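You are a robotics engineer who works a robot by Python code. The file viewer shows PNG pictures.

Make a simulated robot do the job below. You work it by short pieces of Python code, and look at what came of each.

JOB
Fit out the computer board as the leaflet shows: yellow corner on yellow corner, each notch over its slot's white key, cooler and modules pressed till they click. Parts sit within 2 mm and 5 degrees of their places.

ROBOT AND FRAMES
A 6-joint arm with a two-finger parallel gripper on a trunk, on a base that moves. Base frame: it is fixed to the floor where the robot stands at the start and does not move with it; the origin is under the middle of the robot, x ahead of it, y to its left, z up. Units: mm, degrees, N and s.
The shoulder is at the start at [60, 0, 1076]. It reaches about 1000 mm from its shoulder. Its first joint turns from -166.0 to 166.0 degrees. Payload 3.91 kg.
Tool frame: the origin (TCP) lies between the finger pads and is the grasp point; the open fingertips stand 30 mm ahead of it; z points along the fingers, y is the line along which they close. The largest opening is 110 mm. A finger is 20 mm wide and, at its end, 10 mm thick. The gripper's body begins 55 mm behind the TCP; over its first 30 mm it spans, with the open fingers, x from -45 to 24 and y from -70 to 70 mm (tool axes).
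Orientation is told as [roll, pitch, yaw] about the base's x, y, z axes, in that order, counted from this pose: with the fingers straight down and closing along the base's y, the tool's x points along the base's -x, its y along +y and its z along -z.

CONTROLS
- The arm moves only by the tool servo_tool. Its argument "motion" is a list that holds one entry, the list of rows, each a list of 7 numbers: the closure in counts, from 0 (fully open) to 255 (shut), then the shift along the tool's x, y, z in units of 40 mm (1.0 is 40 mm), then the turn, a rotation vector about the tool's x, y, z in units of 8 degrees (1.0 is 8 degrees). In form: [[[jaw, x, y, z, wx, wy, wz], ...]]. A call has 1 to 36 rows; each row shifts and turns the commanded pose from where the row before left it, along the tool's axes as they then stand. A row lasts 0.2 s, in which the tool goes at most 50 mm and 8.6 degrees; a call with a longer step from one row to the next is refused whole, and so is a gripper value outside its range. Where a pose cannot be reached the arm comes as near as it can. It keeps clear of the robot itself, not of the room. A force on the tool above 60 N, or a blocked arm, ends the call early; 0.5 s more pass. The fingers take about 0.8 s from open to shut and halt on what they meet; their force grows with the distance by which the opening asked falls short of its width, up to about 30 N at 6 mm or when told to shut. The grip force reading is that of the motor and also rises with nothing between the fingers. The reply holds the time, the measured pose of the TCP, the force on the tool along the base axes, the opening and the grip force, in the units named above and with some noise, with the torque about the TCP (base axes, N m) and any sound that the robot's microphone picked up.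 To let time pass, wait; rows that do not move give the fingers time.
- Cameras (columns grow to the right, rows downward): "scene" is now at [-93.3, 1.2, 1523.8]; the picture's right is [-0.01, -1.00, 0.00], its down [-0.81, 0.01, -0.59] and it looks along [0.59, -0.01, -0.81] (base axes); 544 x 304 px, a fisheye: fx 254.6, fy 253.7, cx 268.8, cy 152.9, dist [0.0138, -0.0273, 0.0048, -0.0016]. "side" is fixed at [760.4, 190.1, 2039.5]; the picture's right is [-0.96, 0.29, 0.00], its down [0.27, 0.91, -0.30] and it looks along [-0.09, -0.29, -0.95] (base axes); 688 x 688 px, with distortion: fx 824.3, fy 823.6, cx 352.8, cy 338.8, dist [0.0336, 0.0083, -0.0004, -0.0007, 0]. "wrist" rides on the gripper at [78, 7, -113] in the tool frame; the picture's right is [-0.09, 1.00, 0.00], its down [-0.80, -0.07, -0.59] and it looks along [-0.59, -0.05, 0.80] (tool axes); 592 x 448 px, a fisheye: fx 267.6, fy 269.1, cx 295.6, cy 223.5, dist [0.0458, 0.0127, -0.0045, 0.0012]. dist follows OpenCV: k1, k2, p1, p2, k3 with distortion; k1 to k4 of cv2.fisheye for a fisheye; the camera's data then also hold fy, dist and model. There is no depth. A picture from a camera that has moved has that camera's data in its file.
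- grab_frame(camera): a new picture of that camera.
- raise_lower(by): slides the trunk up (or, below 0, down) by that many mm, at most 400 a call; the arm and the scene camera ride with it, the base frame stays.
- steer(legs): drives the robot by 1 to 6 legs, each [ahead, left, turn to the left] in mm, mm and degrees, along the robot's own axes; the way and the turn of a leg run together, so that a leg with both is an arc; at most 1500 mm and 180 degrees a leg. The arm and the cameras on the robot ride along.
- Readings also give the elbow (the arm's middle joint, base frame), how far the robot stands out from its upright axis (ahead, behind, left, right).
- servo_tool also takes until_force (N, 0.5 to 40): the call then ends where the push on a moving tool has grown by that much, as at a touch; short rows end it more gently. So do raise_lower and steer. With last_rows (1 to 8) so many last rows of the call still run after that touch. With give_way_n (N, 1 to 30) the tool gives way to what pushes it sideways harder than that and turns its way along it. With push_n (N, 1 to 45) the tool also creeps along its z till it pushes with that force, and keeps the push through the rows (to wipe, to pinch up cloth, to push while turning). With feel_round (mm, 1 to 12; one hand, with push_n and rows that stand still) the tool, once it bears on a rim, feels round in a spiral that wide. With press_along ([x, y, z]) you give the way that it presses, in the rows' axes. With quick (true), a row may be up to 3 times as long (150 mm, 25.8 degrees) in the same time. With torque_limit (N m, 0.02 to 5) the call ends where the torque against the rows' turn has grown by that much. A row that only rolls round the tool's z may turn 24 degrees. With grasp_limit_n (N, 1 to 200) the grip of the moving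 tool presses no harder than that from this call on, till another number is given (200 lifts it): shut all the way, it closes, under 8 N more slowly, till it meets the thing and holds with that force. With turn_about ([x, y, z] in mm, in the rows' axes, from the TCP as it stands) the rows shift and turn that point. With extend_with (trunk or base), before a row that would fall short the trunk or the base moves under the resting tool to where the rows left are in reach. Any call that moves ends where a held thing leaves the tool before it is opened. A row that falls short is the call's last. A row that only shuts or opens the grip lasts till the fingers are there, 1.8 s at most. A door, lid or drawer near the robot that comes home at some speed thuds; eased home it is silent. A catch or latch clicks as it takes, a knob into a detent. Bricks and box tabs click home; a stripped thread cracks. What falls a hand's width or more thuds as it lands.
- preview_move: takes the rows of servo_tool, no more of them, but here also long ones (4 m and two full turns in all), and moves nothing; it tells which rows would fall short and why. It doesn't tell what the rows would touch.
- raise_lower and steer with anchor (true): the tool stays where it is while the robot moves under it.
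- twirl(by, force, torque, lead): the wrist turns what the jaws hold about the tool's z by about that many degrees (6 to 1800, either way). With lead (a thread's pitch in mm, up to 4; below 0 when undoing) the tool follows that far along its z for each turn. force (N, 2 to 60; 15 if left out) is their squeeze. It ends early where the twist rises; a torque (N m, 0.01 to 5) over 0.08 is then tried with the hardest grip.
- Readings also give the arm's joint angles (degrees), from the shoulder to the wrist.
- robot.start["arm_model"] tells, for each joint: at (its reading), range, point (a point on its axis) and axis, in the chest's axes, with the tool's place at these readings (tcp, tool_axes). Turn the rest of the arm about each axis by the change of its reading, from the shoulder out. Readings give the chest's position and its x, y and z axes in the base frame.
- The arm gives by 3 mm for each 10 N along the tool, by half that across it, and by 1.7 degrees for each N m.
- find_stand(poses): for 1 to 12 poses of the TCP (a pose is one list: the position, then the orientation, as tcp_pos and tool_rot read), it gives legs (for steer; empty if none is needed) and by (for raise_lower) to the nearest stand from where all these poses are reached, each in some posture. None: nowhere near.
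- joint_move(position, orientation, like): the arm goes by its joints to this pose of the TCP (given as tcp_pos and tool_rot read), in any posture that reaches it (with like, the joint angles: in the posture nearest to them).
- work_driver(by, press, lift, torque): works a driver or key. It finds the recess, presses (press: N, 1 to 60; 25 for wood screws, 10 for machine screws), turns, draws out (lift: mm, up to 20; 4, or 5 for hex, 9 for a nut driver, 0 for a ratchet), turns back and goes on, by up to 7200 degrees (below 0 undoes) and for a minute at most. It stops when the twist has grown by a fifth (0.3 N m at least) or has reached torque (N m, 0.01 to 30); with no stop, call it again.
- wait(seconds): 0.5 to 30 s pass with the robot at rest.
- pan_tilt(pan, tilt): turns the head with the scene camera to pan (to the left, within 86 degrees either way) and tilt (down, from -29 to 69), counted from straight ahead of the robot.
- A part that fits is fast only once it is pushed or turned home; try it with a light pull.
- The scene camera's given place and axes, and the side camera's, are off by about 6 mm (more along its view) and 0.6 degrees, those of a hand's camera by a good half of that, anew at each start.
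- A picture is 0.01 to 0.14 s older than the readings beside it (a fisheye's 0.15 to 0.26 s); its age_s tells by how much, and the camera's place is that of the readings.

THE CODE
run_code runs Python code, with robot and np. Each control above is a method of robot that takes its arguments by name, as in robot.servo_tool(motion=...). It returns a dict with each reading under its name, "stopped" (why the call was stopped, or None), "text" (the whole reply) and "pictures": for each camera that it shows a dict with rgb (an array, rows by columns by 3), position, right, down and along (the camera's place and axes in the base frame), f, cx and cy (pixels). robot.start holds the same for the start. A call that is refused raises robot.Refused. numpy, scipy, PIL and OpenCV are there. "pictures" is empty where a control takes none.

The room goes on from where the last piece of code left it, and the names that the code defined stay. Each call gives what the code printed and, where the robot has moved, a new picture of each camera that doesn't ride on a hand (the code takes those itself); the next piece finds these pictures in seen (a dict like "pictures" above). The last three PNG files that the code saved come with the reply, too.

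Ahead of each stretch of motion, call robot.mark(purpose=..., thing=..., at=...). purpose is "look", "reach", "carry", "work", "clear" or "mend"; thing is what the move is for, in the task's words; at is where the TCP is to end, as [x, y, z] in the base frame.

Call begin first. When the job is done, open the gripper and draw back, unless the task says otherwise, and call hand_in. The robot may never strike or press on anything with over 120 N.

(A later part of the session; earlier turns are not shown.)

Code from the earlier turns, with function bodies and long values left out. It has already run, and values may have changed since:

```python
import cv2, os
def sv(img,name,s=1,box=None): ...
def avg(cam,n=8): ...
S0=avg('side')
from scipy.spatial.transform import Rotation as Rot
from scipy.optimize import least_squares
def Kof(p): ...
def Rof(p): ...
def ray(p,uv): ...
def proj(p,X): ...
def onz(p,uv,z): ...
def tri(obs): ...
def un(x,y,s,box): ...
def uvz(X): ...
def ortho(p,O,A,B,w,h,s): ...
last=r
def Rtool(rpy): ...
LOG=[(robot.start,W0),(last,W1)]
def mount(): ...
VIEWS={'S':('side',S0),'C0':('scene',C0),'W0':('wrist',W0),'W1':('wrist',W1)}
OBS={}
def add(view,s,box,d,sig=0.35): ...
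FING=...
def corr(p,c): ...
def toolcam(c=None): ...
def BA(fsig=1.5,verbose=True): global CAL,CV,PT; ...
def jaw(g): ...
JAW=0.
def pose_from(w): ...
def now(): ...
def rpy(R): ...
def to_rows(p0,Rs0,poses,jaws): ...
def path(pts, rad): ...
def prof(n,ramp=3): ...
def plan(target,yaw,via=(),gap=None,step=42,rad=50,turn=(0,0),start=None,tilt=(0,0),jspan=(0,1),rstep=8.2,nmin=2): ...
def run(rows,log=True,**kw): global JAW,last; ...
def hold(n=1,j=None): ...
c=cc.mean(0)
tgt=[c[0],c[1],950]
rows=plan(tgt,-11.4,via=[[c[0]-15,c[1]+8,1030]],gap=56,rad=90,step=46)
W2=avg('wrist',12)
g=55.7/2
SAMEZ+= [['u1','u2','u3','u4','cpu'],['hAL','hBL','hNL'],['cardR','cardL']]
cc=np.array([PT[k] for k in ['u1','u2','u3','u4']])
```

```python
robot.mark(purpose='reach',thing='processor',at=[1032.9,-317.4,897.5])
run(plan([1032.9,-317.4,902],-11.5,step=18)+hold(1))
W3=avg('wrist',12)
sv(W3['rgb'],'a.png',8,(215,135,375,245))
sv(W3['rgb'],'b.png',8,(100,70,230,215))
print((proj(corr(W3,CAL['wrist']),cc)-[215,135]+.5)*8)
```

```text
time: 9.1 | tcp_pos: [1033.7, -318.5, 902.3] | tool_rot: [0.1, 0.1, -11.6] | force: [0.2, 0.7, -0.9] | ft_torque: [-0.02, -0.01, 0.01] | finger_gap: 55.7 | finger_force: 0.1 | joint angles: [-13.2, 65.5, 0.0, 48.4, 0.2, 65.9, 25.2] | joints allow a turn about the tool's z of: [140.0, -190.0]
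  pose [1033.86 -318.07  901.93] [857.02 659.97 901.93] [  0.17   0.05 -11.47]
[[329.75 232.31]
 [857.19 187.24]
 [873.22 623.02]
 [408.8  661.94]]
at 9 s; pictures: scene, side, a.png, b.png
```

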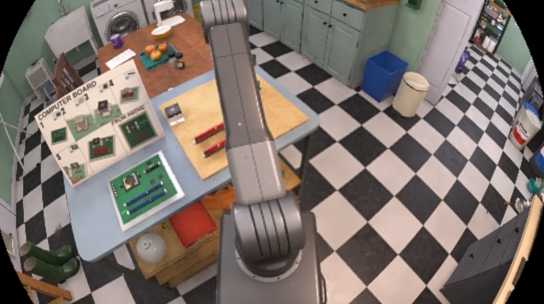

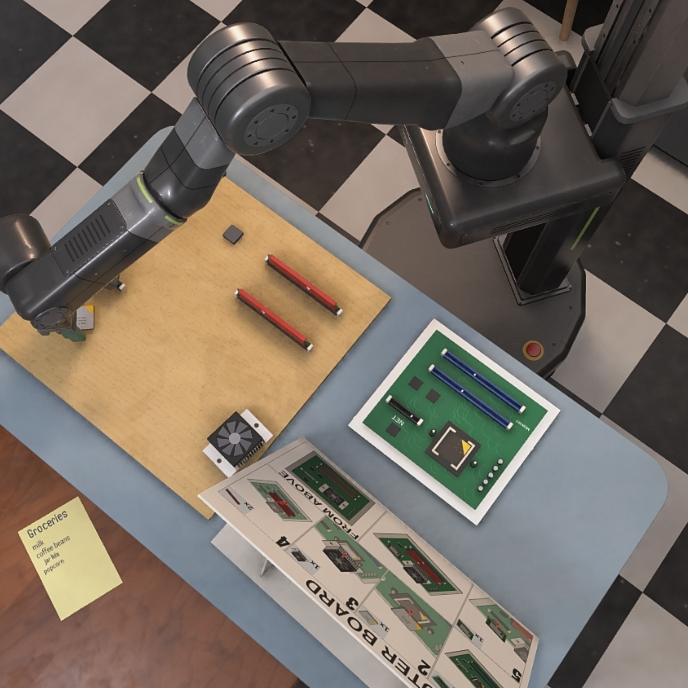

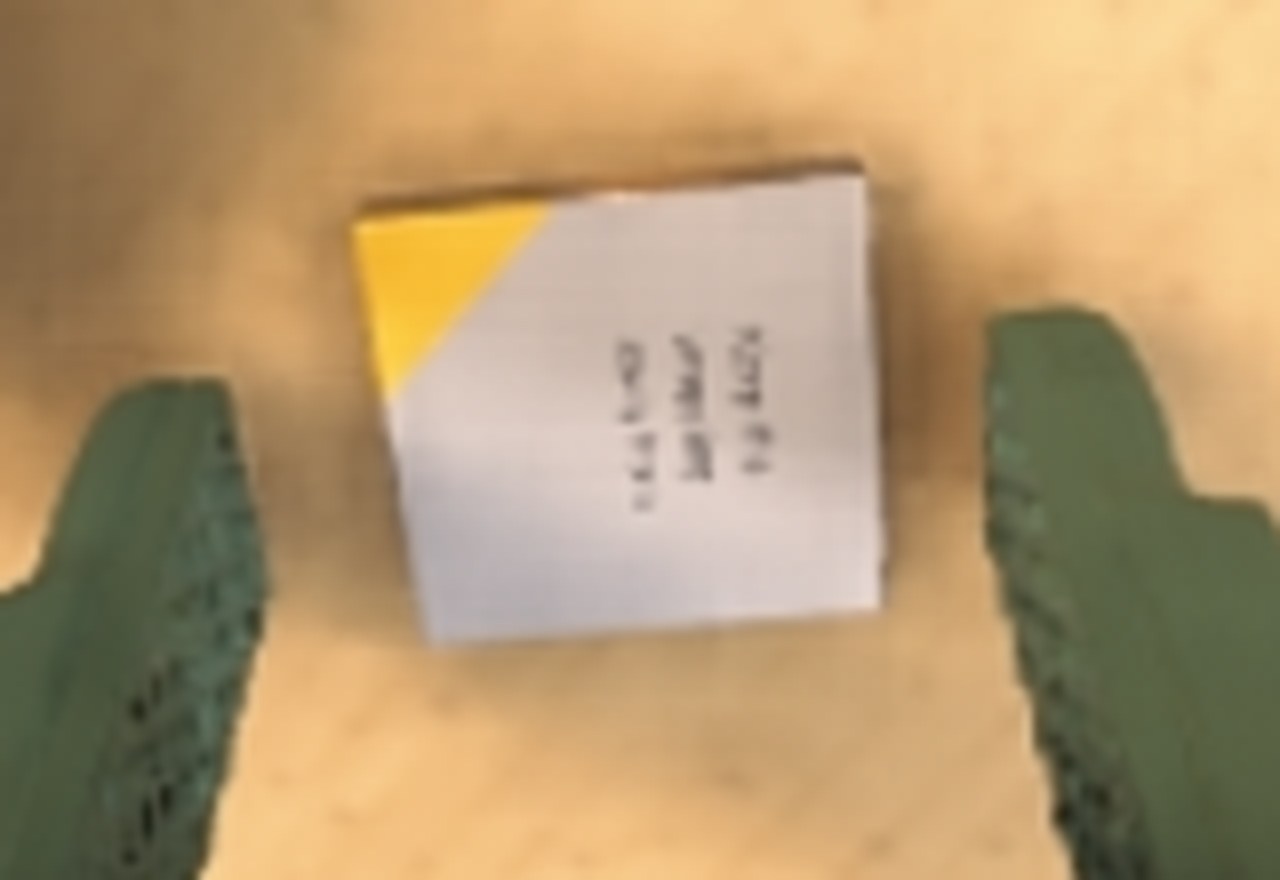

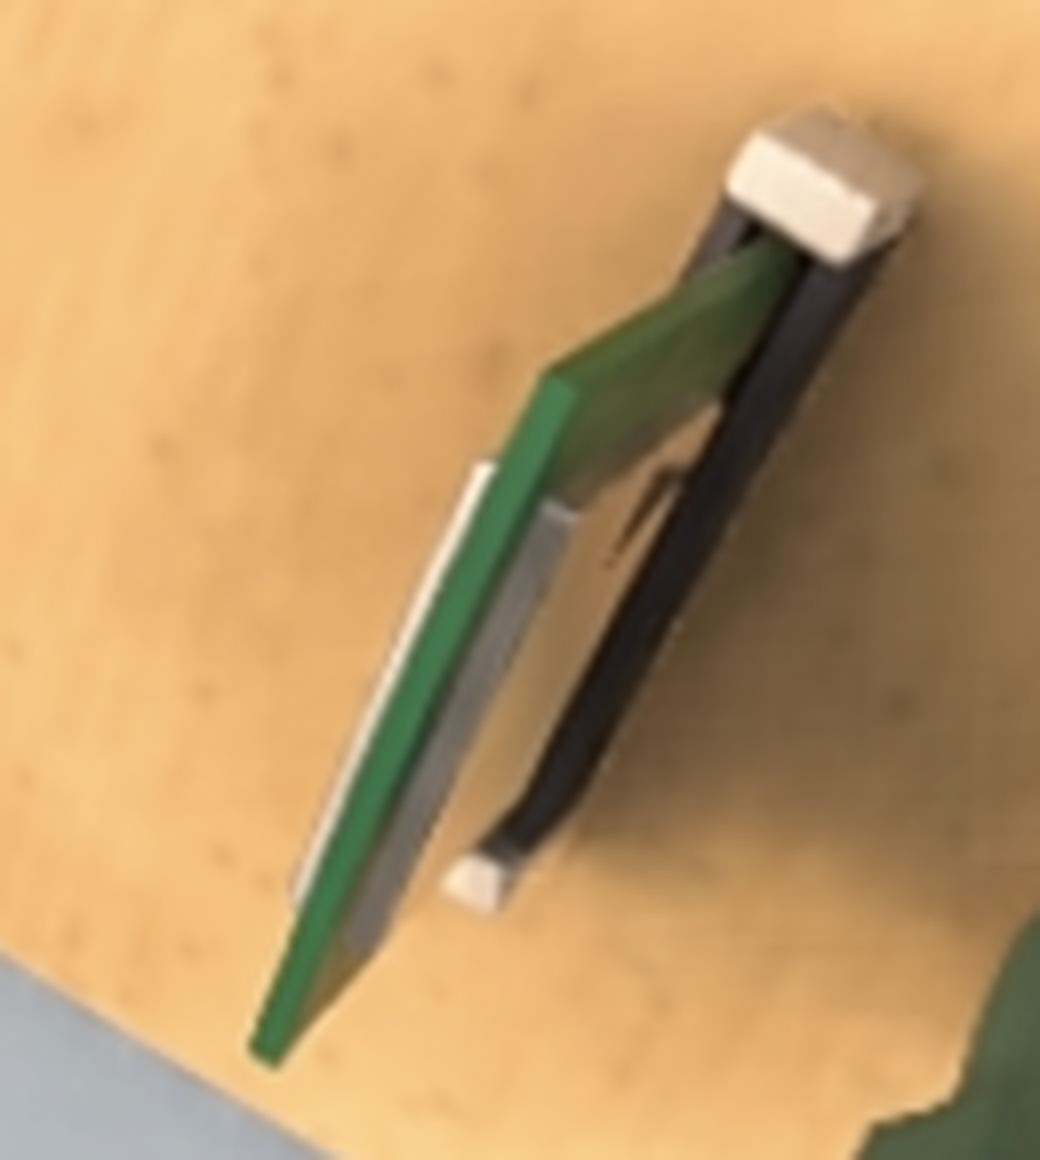

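```python
VIEWS['W3']=('wrist',W3)
add('W3',8,(215,135),{'u1':(353,222),'u2':(866,176),'u3':(882,608),'u4':(428,645)},0.25)
add('W3',8,(100,70),{'hNL':(801,197),'cardR':(262,1060),'cardL':(561,378)})
for k in ['u1','u2','u3','u4','hNL','cardL','cardR']: print(k,*tri([(corr(VIEWS[v][1],CAL['wrist']),OBS[(v,k)][0]) for v in ['W2','W3']]))
for VSIG in ([.15]*3+[.03]*3,[.6]*3+[.1]*3):
    BA(verbose=['u1','u2','u3','u4','cpu','hNL','hAL','cardR','cardL','m1','gNL','pL','pR'])
    cc=np.array([PT[k] for k in ['u1','u2','u3','u4']]); print(cc.mean(0),[np.linalg.norm(cc[(i+1)%4]-cc[i]) for i in range(4)])
print([ (Rtool(r['tool_rot']).T@(w['position']-np.array(r['tcp_pos']))) for r,w in LOG])
```

```text
u1 [1015.19 -334.44  857.28] [array([0.9, 0.2]), array([-1.2, -0.3])]
u2 [1020.34 -294.86  865.06] [array([ 0.6, -0.3]), array([-0.7,  0.4])]
u3 [1059.13 -302.71  863.12] [array([ 0.6, -0.2]), array([-0.8,  0.2])]
u4 [1054.3  -342.11  858.24] [array([0.9, 0.1]), array([-1.1, -0.1])]
hNL [ 963.86 -353.97  850.93] [array([0.1, 0.3]), array([-0.1, -0.4])]
cardL [ 965.72 -354.82  896.34] [array([0.2, 0.6]), array([-0.3, -0.8])]
cardR [ 997.27 -398.21  899.48] [array([0.5, 0.5]), array([-0.6, -0.7])]
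cost 49.86424884541893 150
wrist [ 1.11 -1.85  1.98  0.02  0.51  0.4 ] [0.45 0.56 1.14 0.16 0.09 0.11]
side [ 4.58 -0.79  2.22  0.25 -0.2  -0.08] [4.17 3.98 1.68 0.2  0.19 0.08]
scene [-1.92  2.7  -4.19 -0.51  0.23  0.88] [3.79 3.84 5.63 0.25 0.26 0.26]
S rms 0.15 [ 0. -0.  0.  0. -0. -0.] []
C0 rms 0.22 [-0.  0. -0. -0.  0.  0.] []
W0 rms 0.35 [ 0.01 -0.01 -0.   -0.   -0.   -0.  ] []
W1 rms 0.13 [-0.02  0.01 -0.   -0.   -0.    0.  ] []
W2 rms 0.39 [ 0.43 -0.17  0.27  0.02  0.04  0.  ] []
W3 rms 0.20 [-0.39  0.17 -0.26 -0.02 -0.03  0.  ] []
cardL [ 965.01 -349.92  907.5 ] [843.22 585.38 907.5 ] [0.67 0.78 1.71]
cardR [ 994.69 -391.68  907.51] [894.46 585.47 907.51] [0.78 1.17 1.69]
cpu [1033.92 -317.08  867.55] [856.24 660.6  867.55] [0.94 0.78 1.4 ]
gNL [414.79  17.26 870.47] [225.6  348.5  870.47] [1.11 0.88 1.58]
hAL [ 660.33 -213.63  874.27] [555.93 415.47 874.27] [0.89 0.98 1.9 ]
hNL [ 962.87 -346.14  874.24] [838.9  585.81 874.24] [0.67 0.74 1.9 ]
m1 [ 578.58 -215.57  863.38] [510.28 347.63 863.38] [1.09 1.23 2.31]
pL [542.75  59.95 886.94] [264.71 477.6  886.94] [1.01 0.81 1.79]
pR [584.36   1.03 886.95] [336.83 477.51 886.95] [0.98 0.77 1.79]
u1 [1011.75 -332.02  867.54] [855.62 633.87 867.54] [0.74 0.52 1.4 ]
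u2 [1019.39 -294.91  867.56] [829.74 661.55 867.56] [0.75 0.47 1.38]
u3 [1056.42 -302.47  867.54] [857.32 687.4  867.54] [0.85 0.48 1.37]
u4 [1048.97 -339.47  867.53] [883.21 659.93 867.53] [0.84 0.54 1.39]
[1034.13 -317.22  867.54] [np.float64(37.890662059563915), np.float64(37.80089369810845), np.float64(37.74940875260272), np.float64(37.95235688781363)]
cost 26.96285305697399 150
wrist [ 1.58 -1.87  1.95  0.01  0.37  0.22] [0.53 0.62 1.14 0.18 0.13 0.15]
side [ 3.24  0.38  3.77  0.34 -0.15 -0.13] [4.17 4.03 2.09 0.22 0.21 0.14]
scene [-1.5   2.01 -2.86 -0.46  0.29  0.72] [3.82 3.82 5.64 0.26 0.27 0.28]
S rms 0.11 [ 0.04  0.01  0.02  0.01 -0.01 -0.01] []
C0 rms 0.20 [-0.02  0.03 -0.01 -0.02  0.01  0.02] []
W0 rms 0.32 [ 0.13 -0.22 -0.01  0.02 -0.   -0.01] []
W1 rms 0.14 [-0.23  0.33  0.09 -0.03  0.02  0.02] []
W2 rms 0.11 [ 0.48 -0.53  1.19  0.04  0.06 -0.  ] []
W3 rms 0.08 [-0.41  0.49 -1.41 -0.04 -0.05  0.02] []
cardL [ 964.55 -348.25  911.61] [841.59 585.97 911.61] [0.89 0.89 1.86]
cardR [ 993.53 -389.02  911.6 ] [891.61 586.06 911.6 ] [1.01 1.21 1.84]
cpu [1033.13 -316.78  869.38] [855.54 660.13 869.38] [1.14 0.92 1.61]
gNL [415.24  15.99 871.56] [226.9  348.13 871.56] [1.25 1.13 1.71]
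hAL [ 660.51 -213.98  876.28] [556.32 415.42 876.28] [1.   1.09 2.02]
hNL [ 962.59 -345.74  876.27] [838.41 585.82 876.27] [0.9  0.88 2.02]
m1 [ 578.74 -215.79  866.07] [510.54 347.63 866.07] [1.17 1.36 2.47]
pL [542.92  58.73 887.86] [265.8  477.04 887.86] [1.15 1.01 1.89]
pR [584.52  -0.02 887.88] [337.79 477.04 887.88] [1.1  0.95 1.89]
u1 [1011.11 -331.74  869.38] [855.02 633.5  869.38] [0.98 0.72 1.61]
u2 [1018.62 -294.89  869.36] [829.29 660.93 869.36] [0.99 0.66 1.59]
u3 [1055.36 -302.37  869.35] [856.62 686.59 869.35] [1.09 0.68 1.58]
u4 [1048.04 -339.1   869.39] [882.37 659.4  869.39] [1.08 0.74 1.6 ]
[1033.28 -317.02  869.37] [np.float64(37.61281303567419), np.float64(37.491925194899174), np.float64(37.451766769930835), np.float64(37.65982854353187)]
[array([  79.39,    5.94, -112.27]), array([  79.74,    7.7 , -113.55]), array([  78.9 ,    6.84, -114.15]), array([  79.38,    7.01, -112.75])]
at 9 s; pictures: none, as the robot has not moved
```

```python
def gray(p): return cv2.cvtColor(p['rgb'],cv2.COLOR_RGB2GRAY).astype(np.float32)
def shift(a,b,box):
    x0,y0,x1,y1=box; M=np.eye(2,3,dtype=np.float32)
    _,M=cv2.findTransformECC(gray(a)[y0:y1,x0:x1],gray(b)[y0:y1,x0:x1],M,cv2.MOTION_TRANSLATION); return M[:,2]
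for i in range(6):
    w=robot.grab_frame(camera='wrist')['pictures']['wrist']; print(w['age_s'],w['position'],shift(W3,w,(120,70,230,210)))
print(W3['position'],W3['age_s'])
```

```text
0.223 [ 957.5 -295.9 1015.2] [ 0. -0.]
0.223 [ 957.5 -295.9 1015.2] [-0.  0.]
0.223 [ 957.5 -295.9 1015.2] [0. 0.]
0.223 [ 957.5 -295.9 1015.2] [-0.01  0.  ]
0.223 [ 957.5 -295.9 1015.2] [-0.  0.]
0.223 [ 957.5 -295.9 1015.2] [-0.  0.]
[ 957.5 -295.9 1015.2] 0.223
at 9 s; pictures: none, as the robot has not moved
```

```python
p,R=now()
def rel(steps,j=None,R_=None):
    R_=now()[1] if R_ is None else R_
    return [[float(JAW if j is None else j)]+list(map(float,R_.T@np.array(s,float)/40))+[0,0,0] for s in steps]
rows=rel([[-.25,.45,-1.2]]*2+[[0,0,-.8]]*12+[[0,0,.7]])+hold(3)
run(rows,until_force=2.5,last_rows=4)
W4=avg('wrist',12)
sv(W4['rgb'],'a.png',8,(215,135,375,245))
sv(W4['rgb'],'b.png',8,(100,70,230,215))
print((proj(corr(W4,CAL['wrist']),cc)-[215,135]+.5)*8)
```

```text
time: 11.4 | tcp_pos: [1032.9, -317.2, 899.8] | tool_rot: [0.1, 0.1, -11.6] | force: [-0.2, 0.2, 0.0] | mean force: [-0.1, -0.06, 0.22] | ft_torque: [-0.01, 0.01, -0.03] | finger_gap: 55.7 | finger_force: 0.1 | joint angles: [-13.3, 65.6, 0.0, 48.6, 0.2, 65.6, 25.3] | joints allow a turn about the tool's z of: [140.0, -190.0] | a touch in row 5; it went on from row 15
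  pose [1032.82 -317.41  899.64] [855.87 659.5  899.64] [  0.18   0.08 -11.59]
[[335.54 255.29]
 [860.15 208.25]
 [877.24 643.17]
 [414.99 682.02]]
at 11 s; pictures: scene, side, a.png, b.png
```

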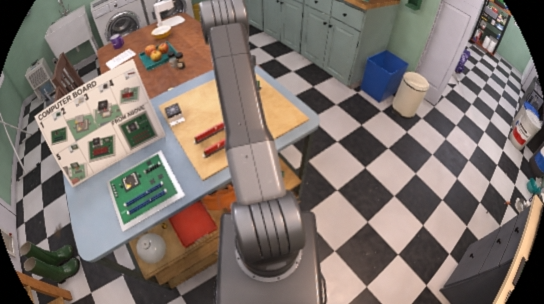

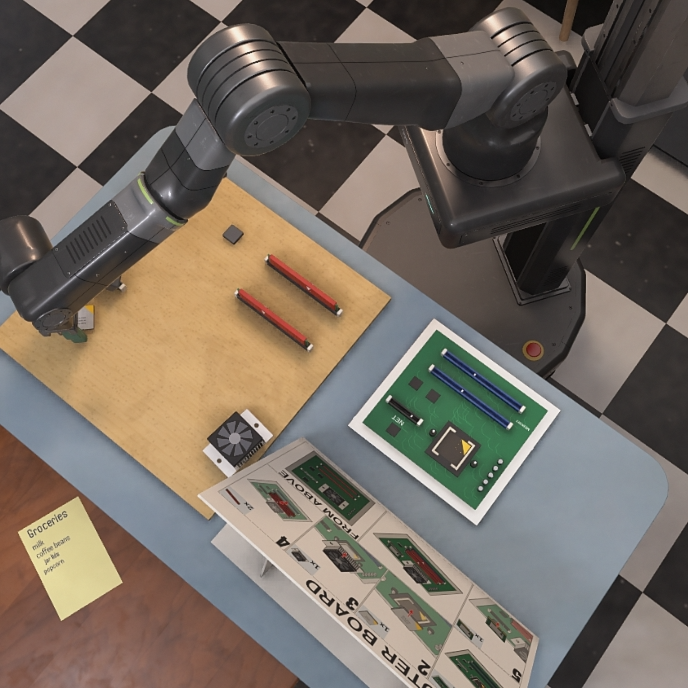

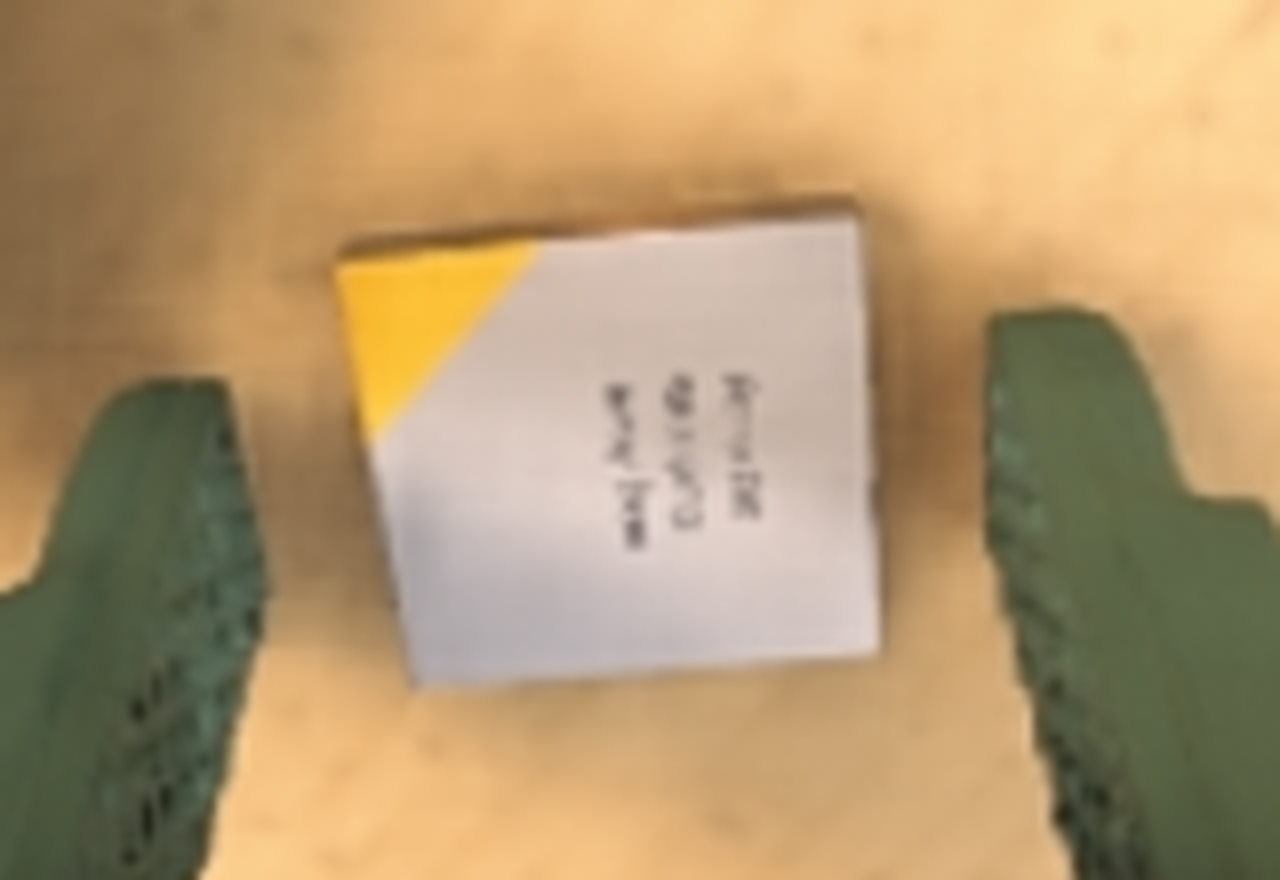

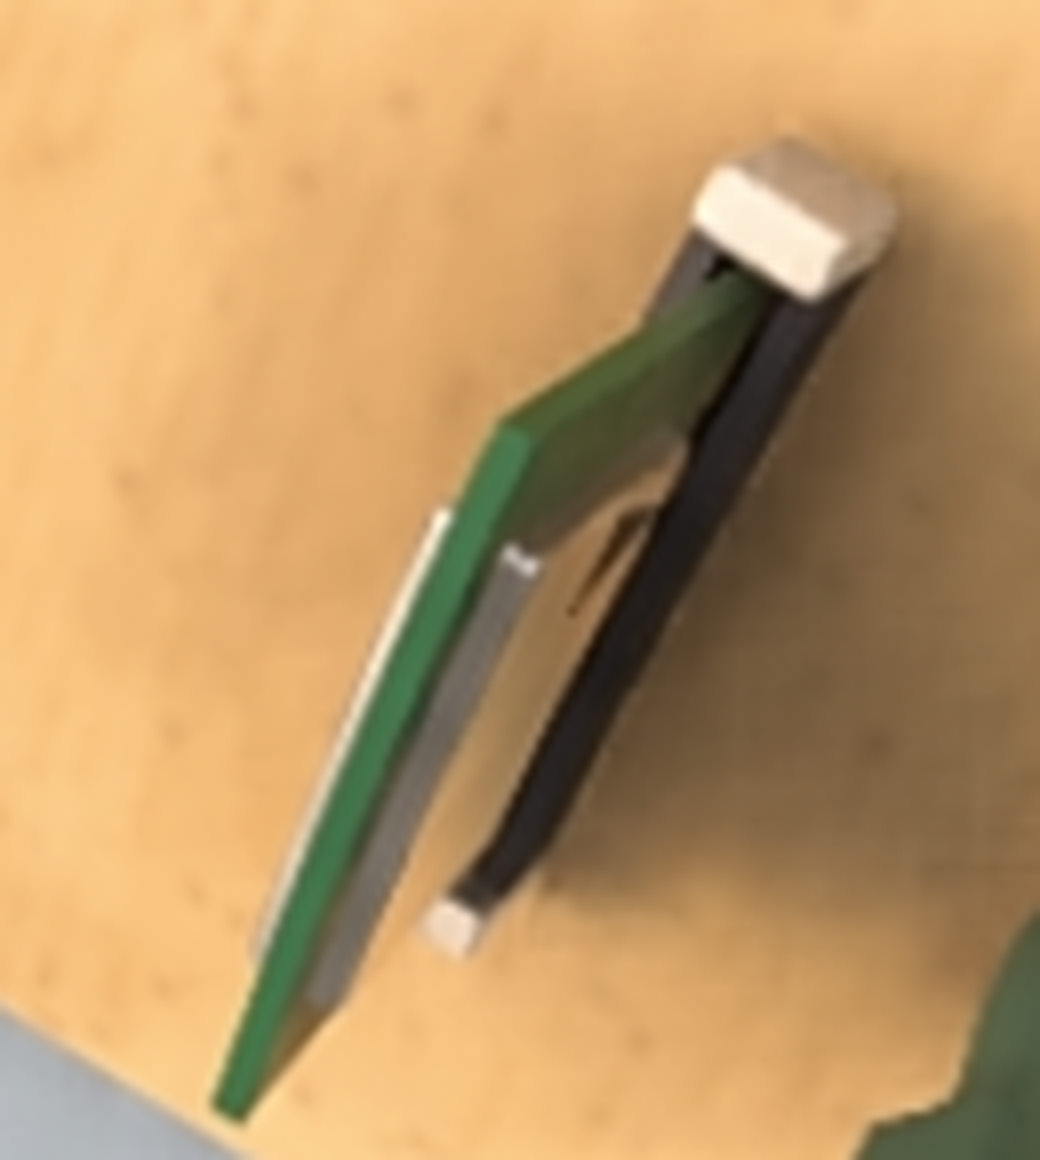

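```python
del VIEWS['W3']
for k in [k for k in OBS if k[0]=='W3']: del OBS[k]
VIEWS['W4']=('wrist',W4)
add('W4',8,(215,135),{'u1':(334,264),'u2':(860,215),'u3':(881,651),'u4':(414,689)},0.25)
add('W4',8,(100,70),{'hNL':(769,232),'cardR':(227,1113),'cardL':(519,428)})
FG=dict(FING)
def setf(hw,dl,zt):
    global FING
    FING={(np.sign(k[0])*hw,k[1]+np.sign(k[1])*dl,zt):v for k,v in FG.items()}
def ff(x):
    P_=np.array([(np.sign(k[0])*x[3],k[1]+np.sign(k[1])*x[4],30) for k in FG])
    return (proj(toolcam(np.r_[x[:3],CAL['wrist'][3:]]),P_)-np.array(list(FG.values()))).ravel()
s=least_squares(ff,[0,0,0,10,0]); print(s.x,s.fun)
setf(s.x[3],s.x[4],30)
VSIG=[.4]*3+[.07]*3
BA(verbose=['u1','u2','u3','u4','cpu','hNL','hAL','cardR','cardL','m1','gNL','pL','pR'])
cc=np.array([PT[k] for k in ['u1','u2','u3','u4']]); print(cc.mean(0),[np.linalg.norm(cc[(i+1)%4]-cc[i]) for i in range(4)])
for t in [3,4,5,6]: print(t,(proj(CV['W4'],cc[:2]-[0,0,t])-[215,135]+.5)*8)
```

```text
[ 1.69 -1.75  1.    9.51  0.51] [-0.31 -0.13  0.07 -0.14 -0.12 -0.18 -0.09  0.04 -0.13  0.29  0.38  0.11 -0.38  0.12  0.6  -0.12]
cost 22.51244033059548 150
wrist [ 1.65 -1.88  0.81 -0.06  0.36  0.25] [0.49 0.59 1.12 0.17 0.11 0.14]
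side [ 4.34  0.35  2.53  0.37 -0.19 -0.09] [4.25 4.01 1.85 0.21 0.2  0.11]
scene [-1.81  2.32 -3.76 -0.41  0.31  0.74] [3.82 3.79 5.63 0.25 0.26 0.27]
S rms 0.11 [ 0.03  0.    0.    0.01 -0.   -0.  ] []
C0 rms 0.20 [-0.01  0.01 -0.01 -0.01  0.01  0.01] []
W0 rms 0.32 [ 0.07 -0.12  0.01  0.02  0.01 -0.  ] []
W1 rms 0.14 [-0.15  0.22  0.02 -0.03 -0.    0.01] []
W2 rms 0.14 [ 0.27 -0.06  0.43  0.01  0.04 -0.01] []
W4 rms 0.09 [-0.22 -0.01 -0.45 -0.   -0.03  0.02] []
cardL [ 964.16 -348.64  912.5 ] [841.69 585.43 912.5 ] [0.71 0.74 1.56]
cardR [ 993.16 -389.75  912.48] [892.   585.34 912.48] [0.8  1.01 1.54]
cpu [1032.53 -316.78  871.66] [855.19 659.64 871.66] [0.97 0.82 1.41]
gNL [415.    16.07 872.77] [226.69 347.98 872.77] [1.16 1.01 1.62]
hAL [ 660.09 -213.97  877.79] [556.07 415.09 877.79] [0.92 1.02 1.9 ]
hNL [ 962.18 -345.92  877.79] [838.32 585.38 877.79] [0.71 0.78 1.9 ]
m1 [ 578.31 -215.7   867.52] [510.22 347.34 867.52] [1.1  1.3  2.37]
pL [542.65  58.75 888.99] [265.62 476.82 888.99] [1.07 0.91 1.82]
pR [584.21  -0.03 889.01] [337.61 476.78 889.01] [1.03 0.86 1.82]
u1 [1010.55 -331.82  871.67] [854.77 633.   871.67] [0.79 0.58 1.41]
u2 [1018.06 -294.94  871.63] [829.   660.45 871.63] [0.8  0.52 1.39]
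u3 [1054.77 -302.26  871.66] [856.2  686.17 871.66] [0.89 0.53 1.37]
u4 [1047.41 -339.18  871.64] [882.07 658.83 871.64] [0.88 0.59 1.39]
[1032.7  -317.05  871.65] [np.float64(37.64447676870521), np.float64(37.43309117160751), np.float64(37.64032198314829), np.float64(37.583579992517194)]
3 [[338.99 246.91]
 [857.45 199.74]]
4 [[340.55 241.3 ]
 [856.14 194.35]]
5 [[342.1  235.75]
 [854.83 189.02]]
6 [[343.64 230.26]
 [853.54 183.74]]
at 11 s; pictures: none, as the robot has not moved
```

```python
run(hold(1,255)+hold(2,255),grasp_limit_n=16)
W5=avg('wrist',12)
sv(W5['rgb'],'a.png',8,(215,135,375,245))
```

```text
time: 13.2 | tcp_pos: [1032.8, -316.7, 900.3] | tool_rot: [-0.1, 0.2, -11.6] | force: [-0.3, 0.3, -1.3] | mean force: [-0.09, -0.09, 0.14] | ft_torque: [0.01, -0.02, -0.03] | finger_gap: 36.9 | finger_force: 13.7 | joint angles: [-13.4, 65.7, 0.0, 48.4, 0.1, 66.0, 25.4] | joints allow a turn about the tool's z of: [140.0, -190.0]
  pose [1032.28 -316.38  899.45] [854.72 659.66 899.45] [  0.     0.26 -11.58]
at 13 s; pictures: scene, side, a.png
```

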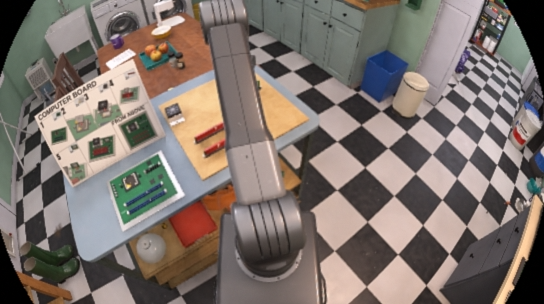

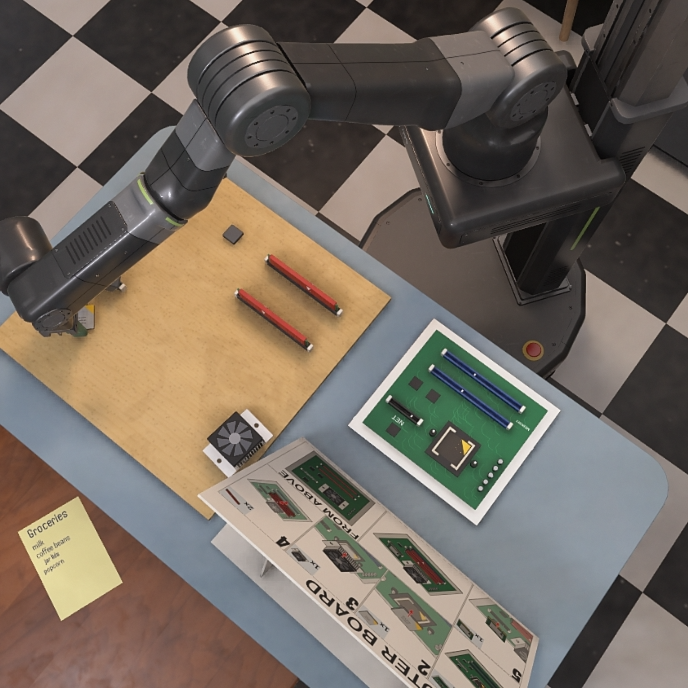

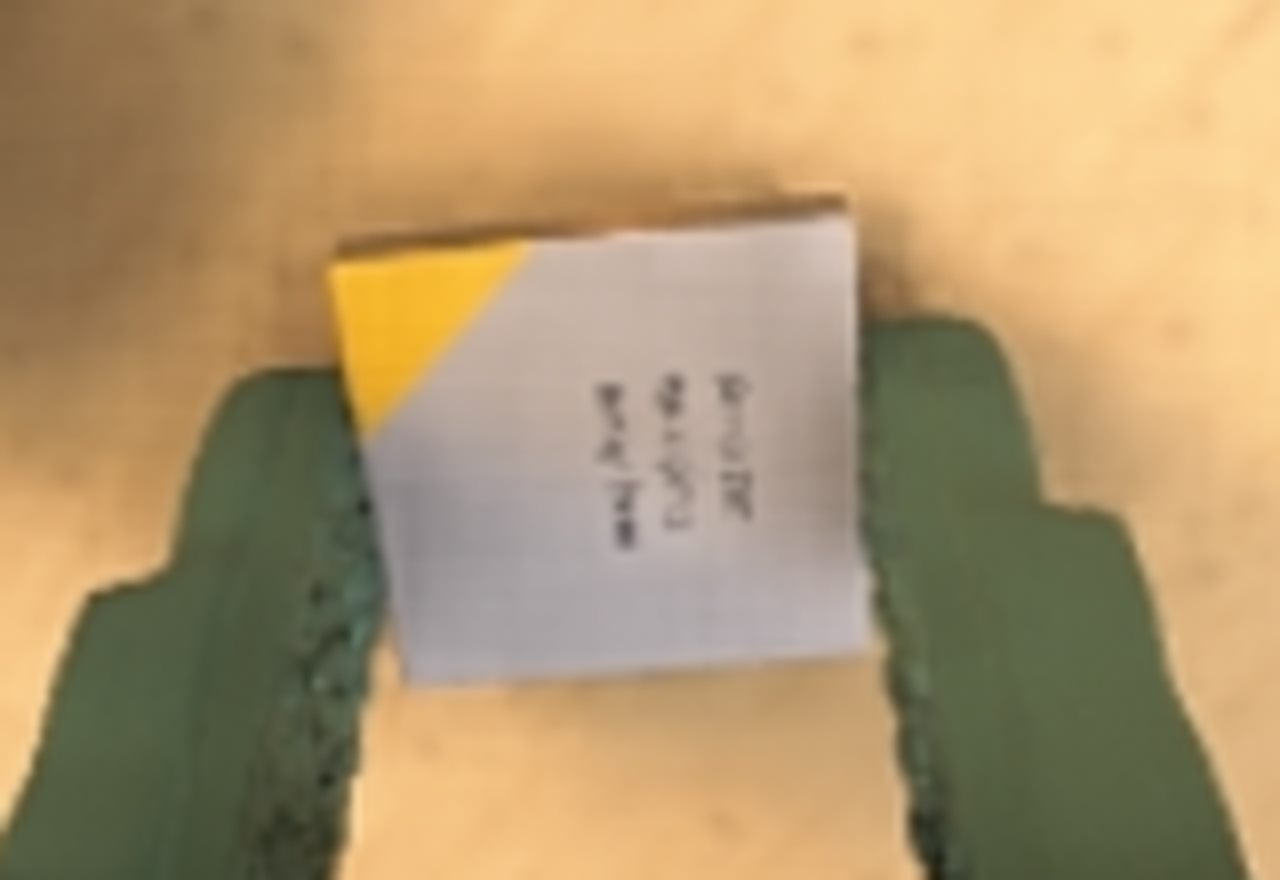

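```python
def now():
    p,R=pose_from(robot.grab_frame(camera='wrist')['pictures']['wrist'])
    return (p+np.array(last['tcp_pos']))/2, Rot.from_matrix([R,Rtool(last['tool_rot'])]).mean().as_matrix()
sock=np.mean([PT[k] for k in ['pL','pR','bNL','bNR','bFL','bFR']],0); print(sock)
d=PT['s1R']-PT['s1L']+PT['s2R']-PT['s2L']+PT['gNR']-PT['gNL']+PT['gFR']-PT['gFL']; YB=np.degrees(np.arctan2(d[1],d[0])); print(YB)
p,R=now()
robot.mark(purpose='carry',thing='processor',at=[float(sock[0]),float(sock[1]),906])
rows=plan([sock[0],sock[1],945],YB,via=[[p[0],p[1],1005],[sock[0],sock[1],1005]],rad=[55,58],turn=(60,25),step=42)
print(len(rows),robot.preview_move(motion=[rows])['text'])
run(rows+hold(3))
W6=avg('wrist',12)
sv(W6['rgb'],'a.png',2)
sv(W6['rgb'],'b.png',7,(215,90,375,245))
```

```text
[563.51  29.44 882.41]
-54.90886952929412
20 every row is in reach
time: 18.5 | tcp_pos: [563.2, 26.5, 943.1] | tool_rot: [0.2, 0.0, -54.8] | force: [-0.1, -0.2, -0.7] | mean force: [-0.02, -0.08, -0.48] | ft_torque: [0.01, 0.02, 0.03] | finger_gap: 36.9 | finger_force: 13.6 | joint angles: [-72.1, 42.2, 0.0, 90.3, -0.1, 47.3, 127.4] | joints allow a turn about the tool's z of: [40.0, -300.0]
  pose [563.34  25.69 942.27] [304.57 474.61 942.27] [  0.09  -0.02 -54.76]
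at 19 s; pictures: scene, side, a.png, b.png
```

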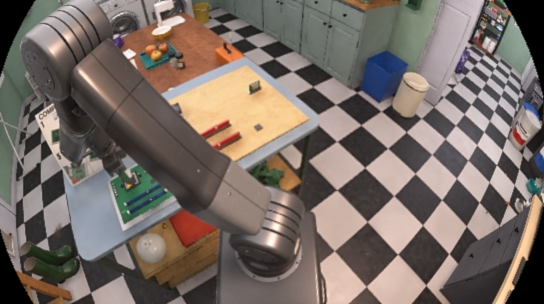

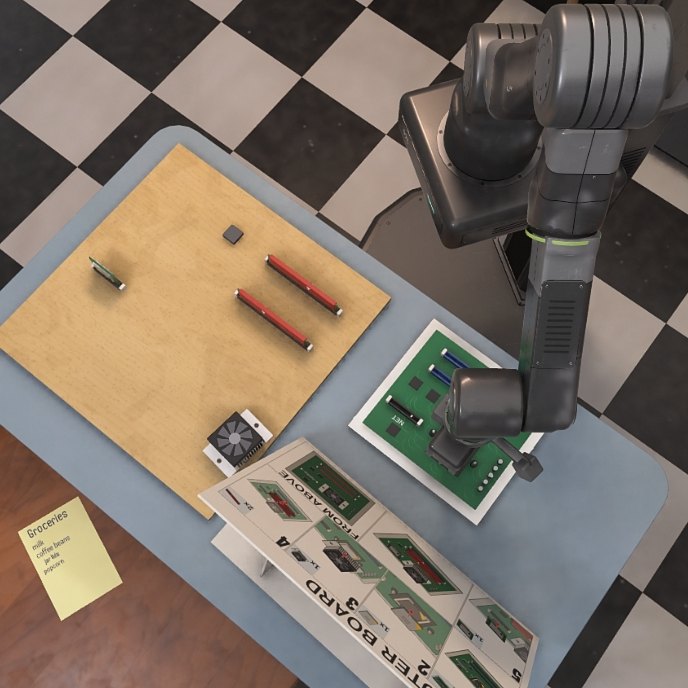

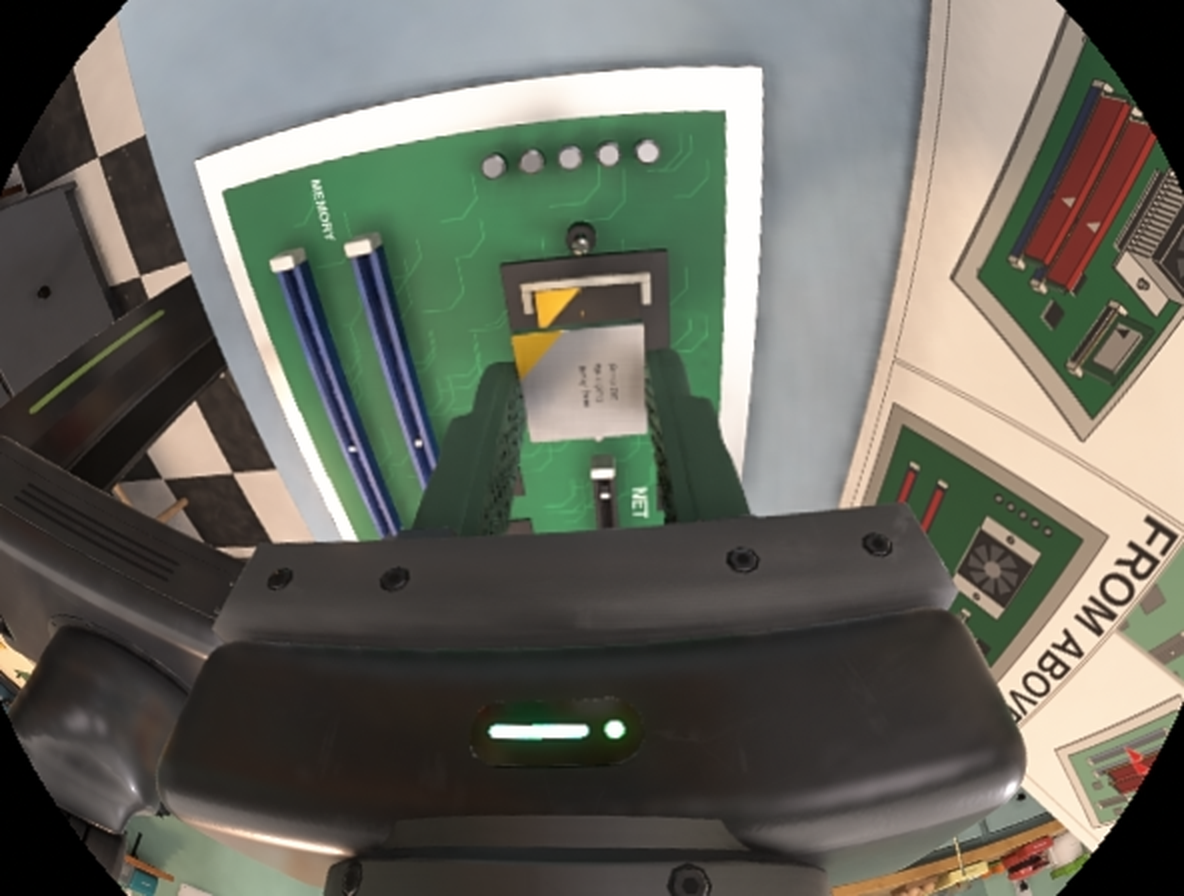

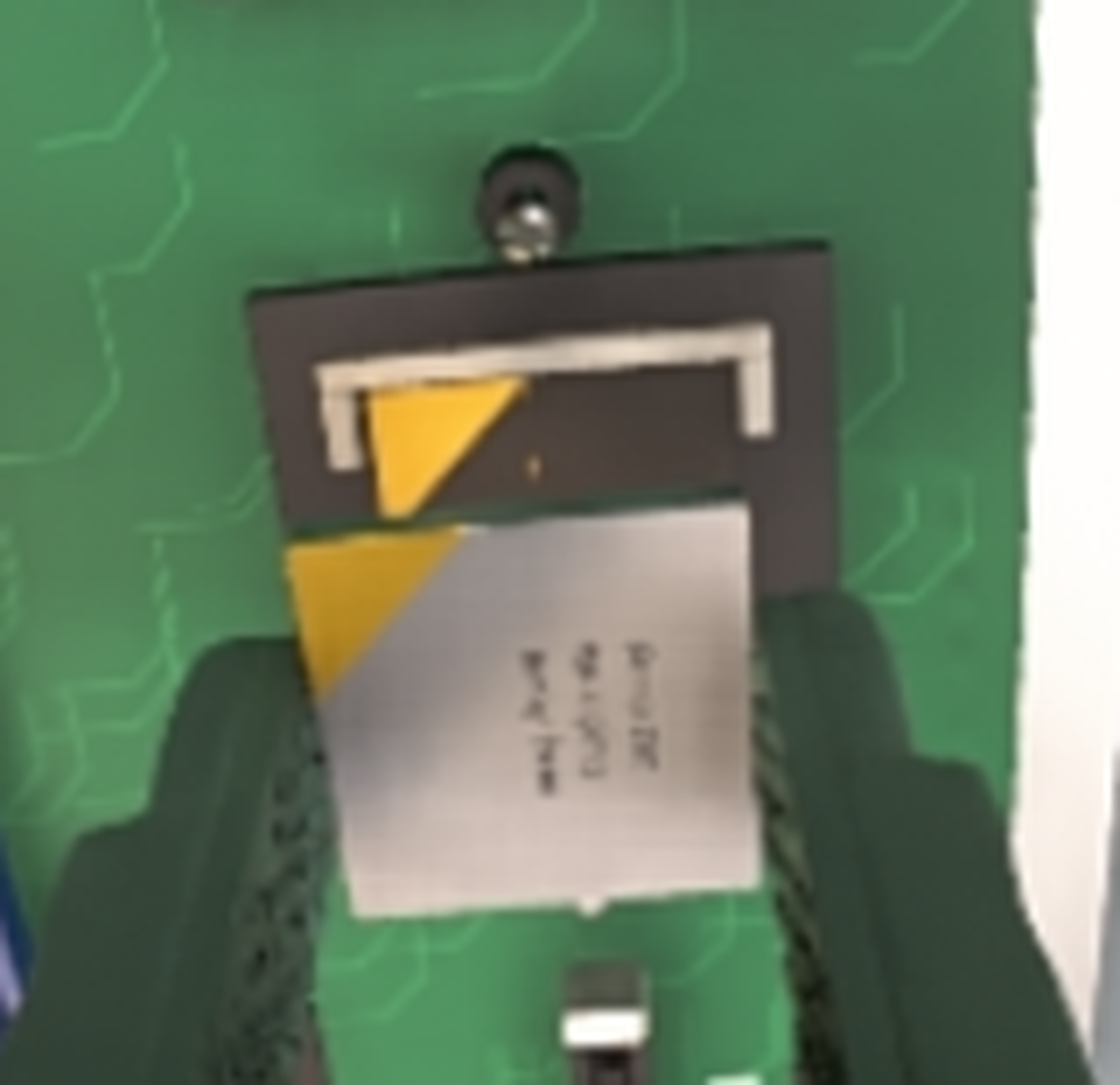

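```python
sv(W6['rgb'],'a.png',7,(90,70,240,240))
sv(W6['rgb'],'b.png',8,(230,25,390,170))
def pred(w,names,s,box):
    q=corr(w,CAL['wrist'])
    for k in names: print(k,((proj(q,PT[k])[0]-box+.5)*s-.5).round(0),end='; ')
    print()
pred(W6,['gNL','s1L','s2L','k1','k2'],7,(90,70)); pred(W6,['gFL','c1','c2','c3','c4','c5','pL','bNL','bFL'],8,(230,25)); pred(W6,['nL','kn','pR'],7,(215,90))
```

```text
gNL [127. 151.]; s1L [337. 412.]; s2L [607. 356.]; k1 [ 589. 1063.]; k2 [ 823. 1045.]; 
gFL [1068.  198.]; c1 [121. 429.]; c2 [274. 409.]; c3 [434. 390.]; c4 [593. 376.]; c5 [751. 367.]; pL [476. 747.]; bNL [253. 923.]; bFL [745. 874.]; 
nL [ 604. 1016.]; kn [ 611. 1082.]; pR [589. 874.];
at 19 s; pictures: a.png, b.png
```

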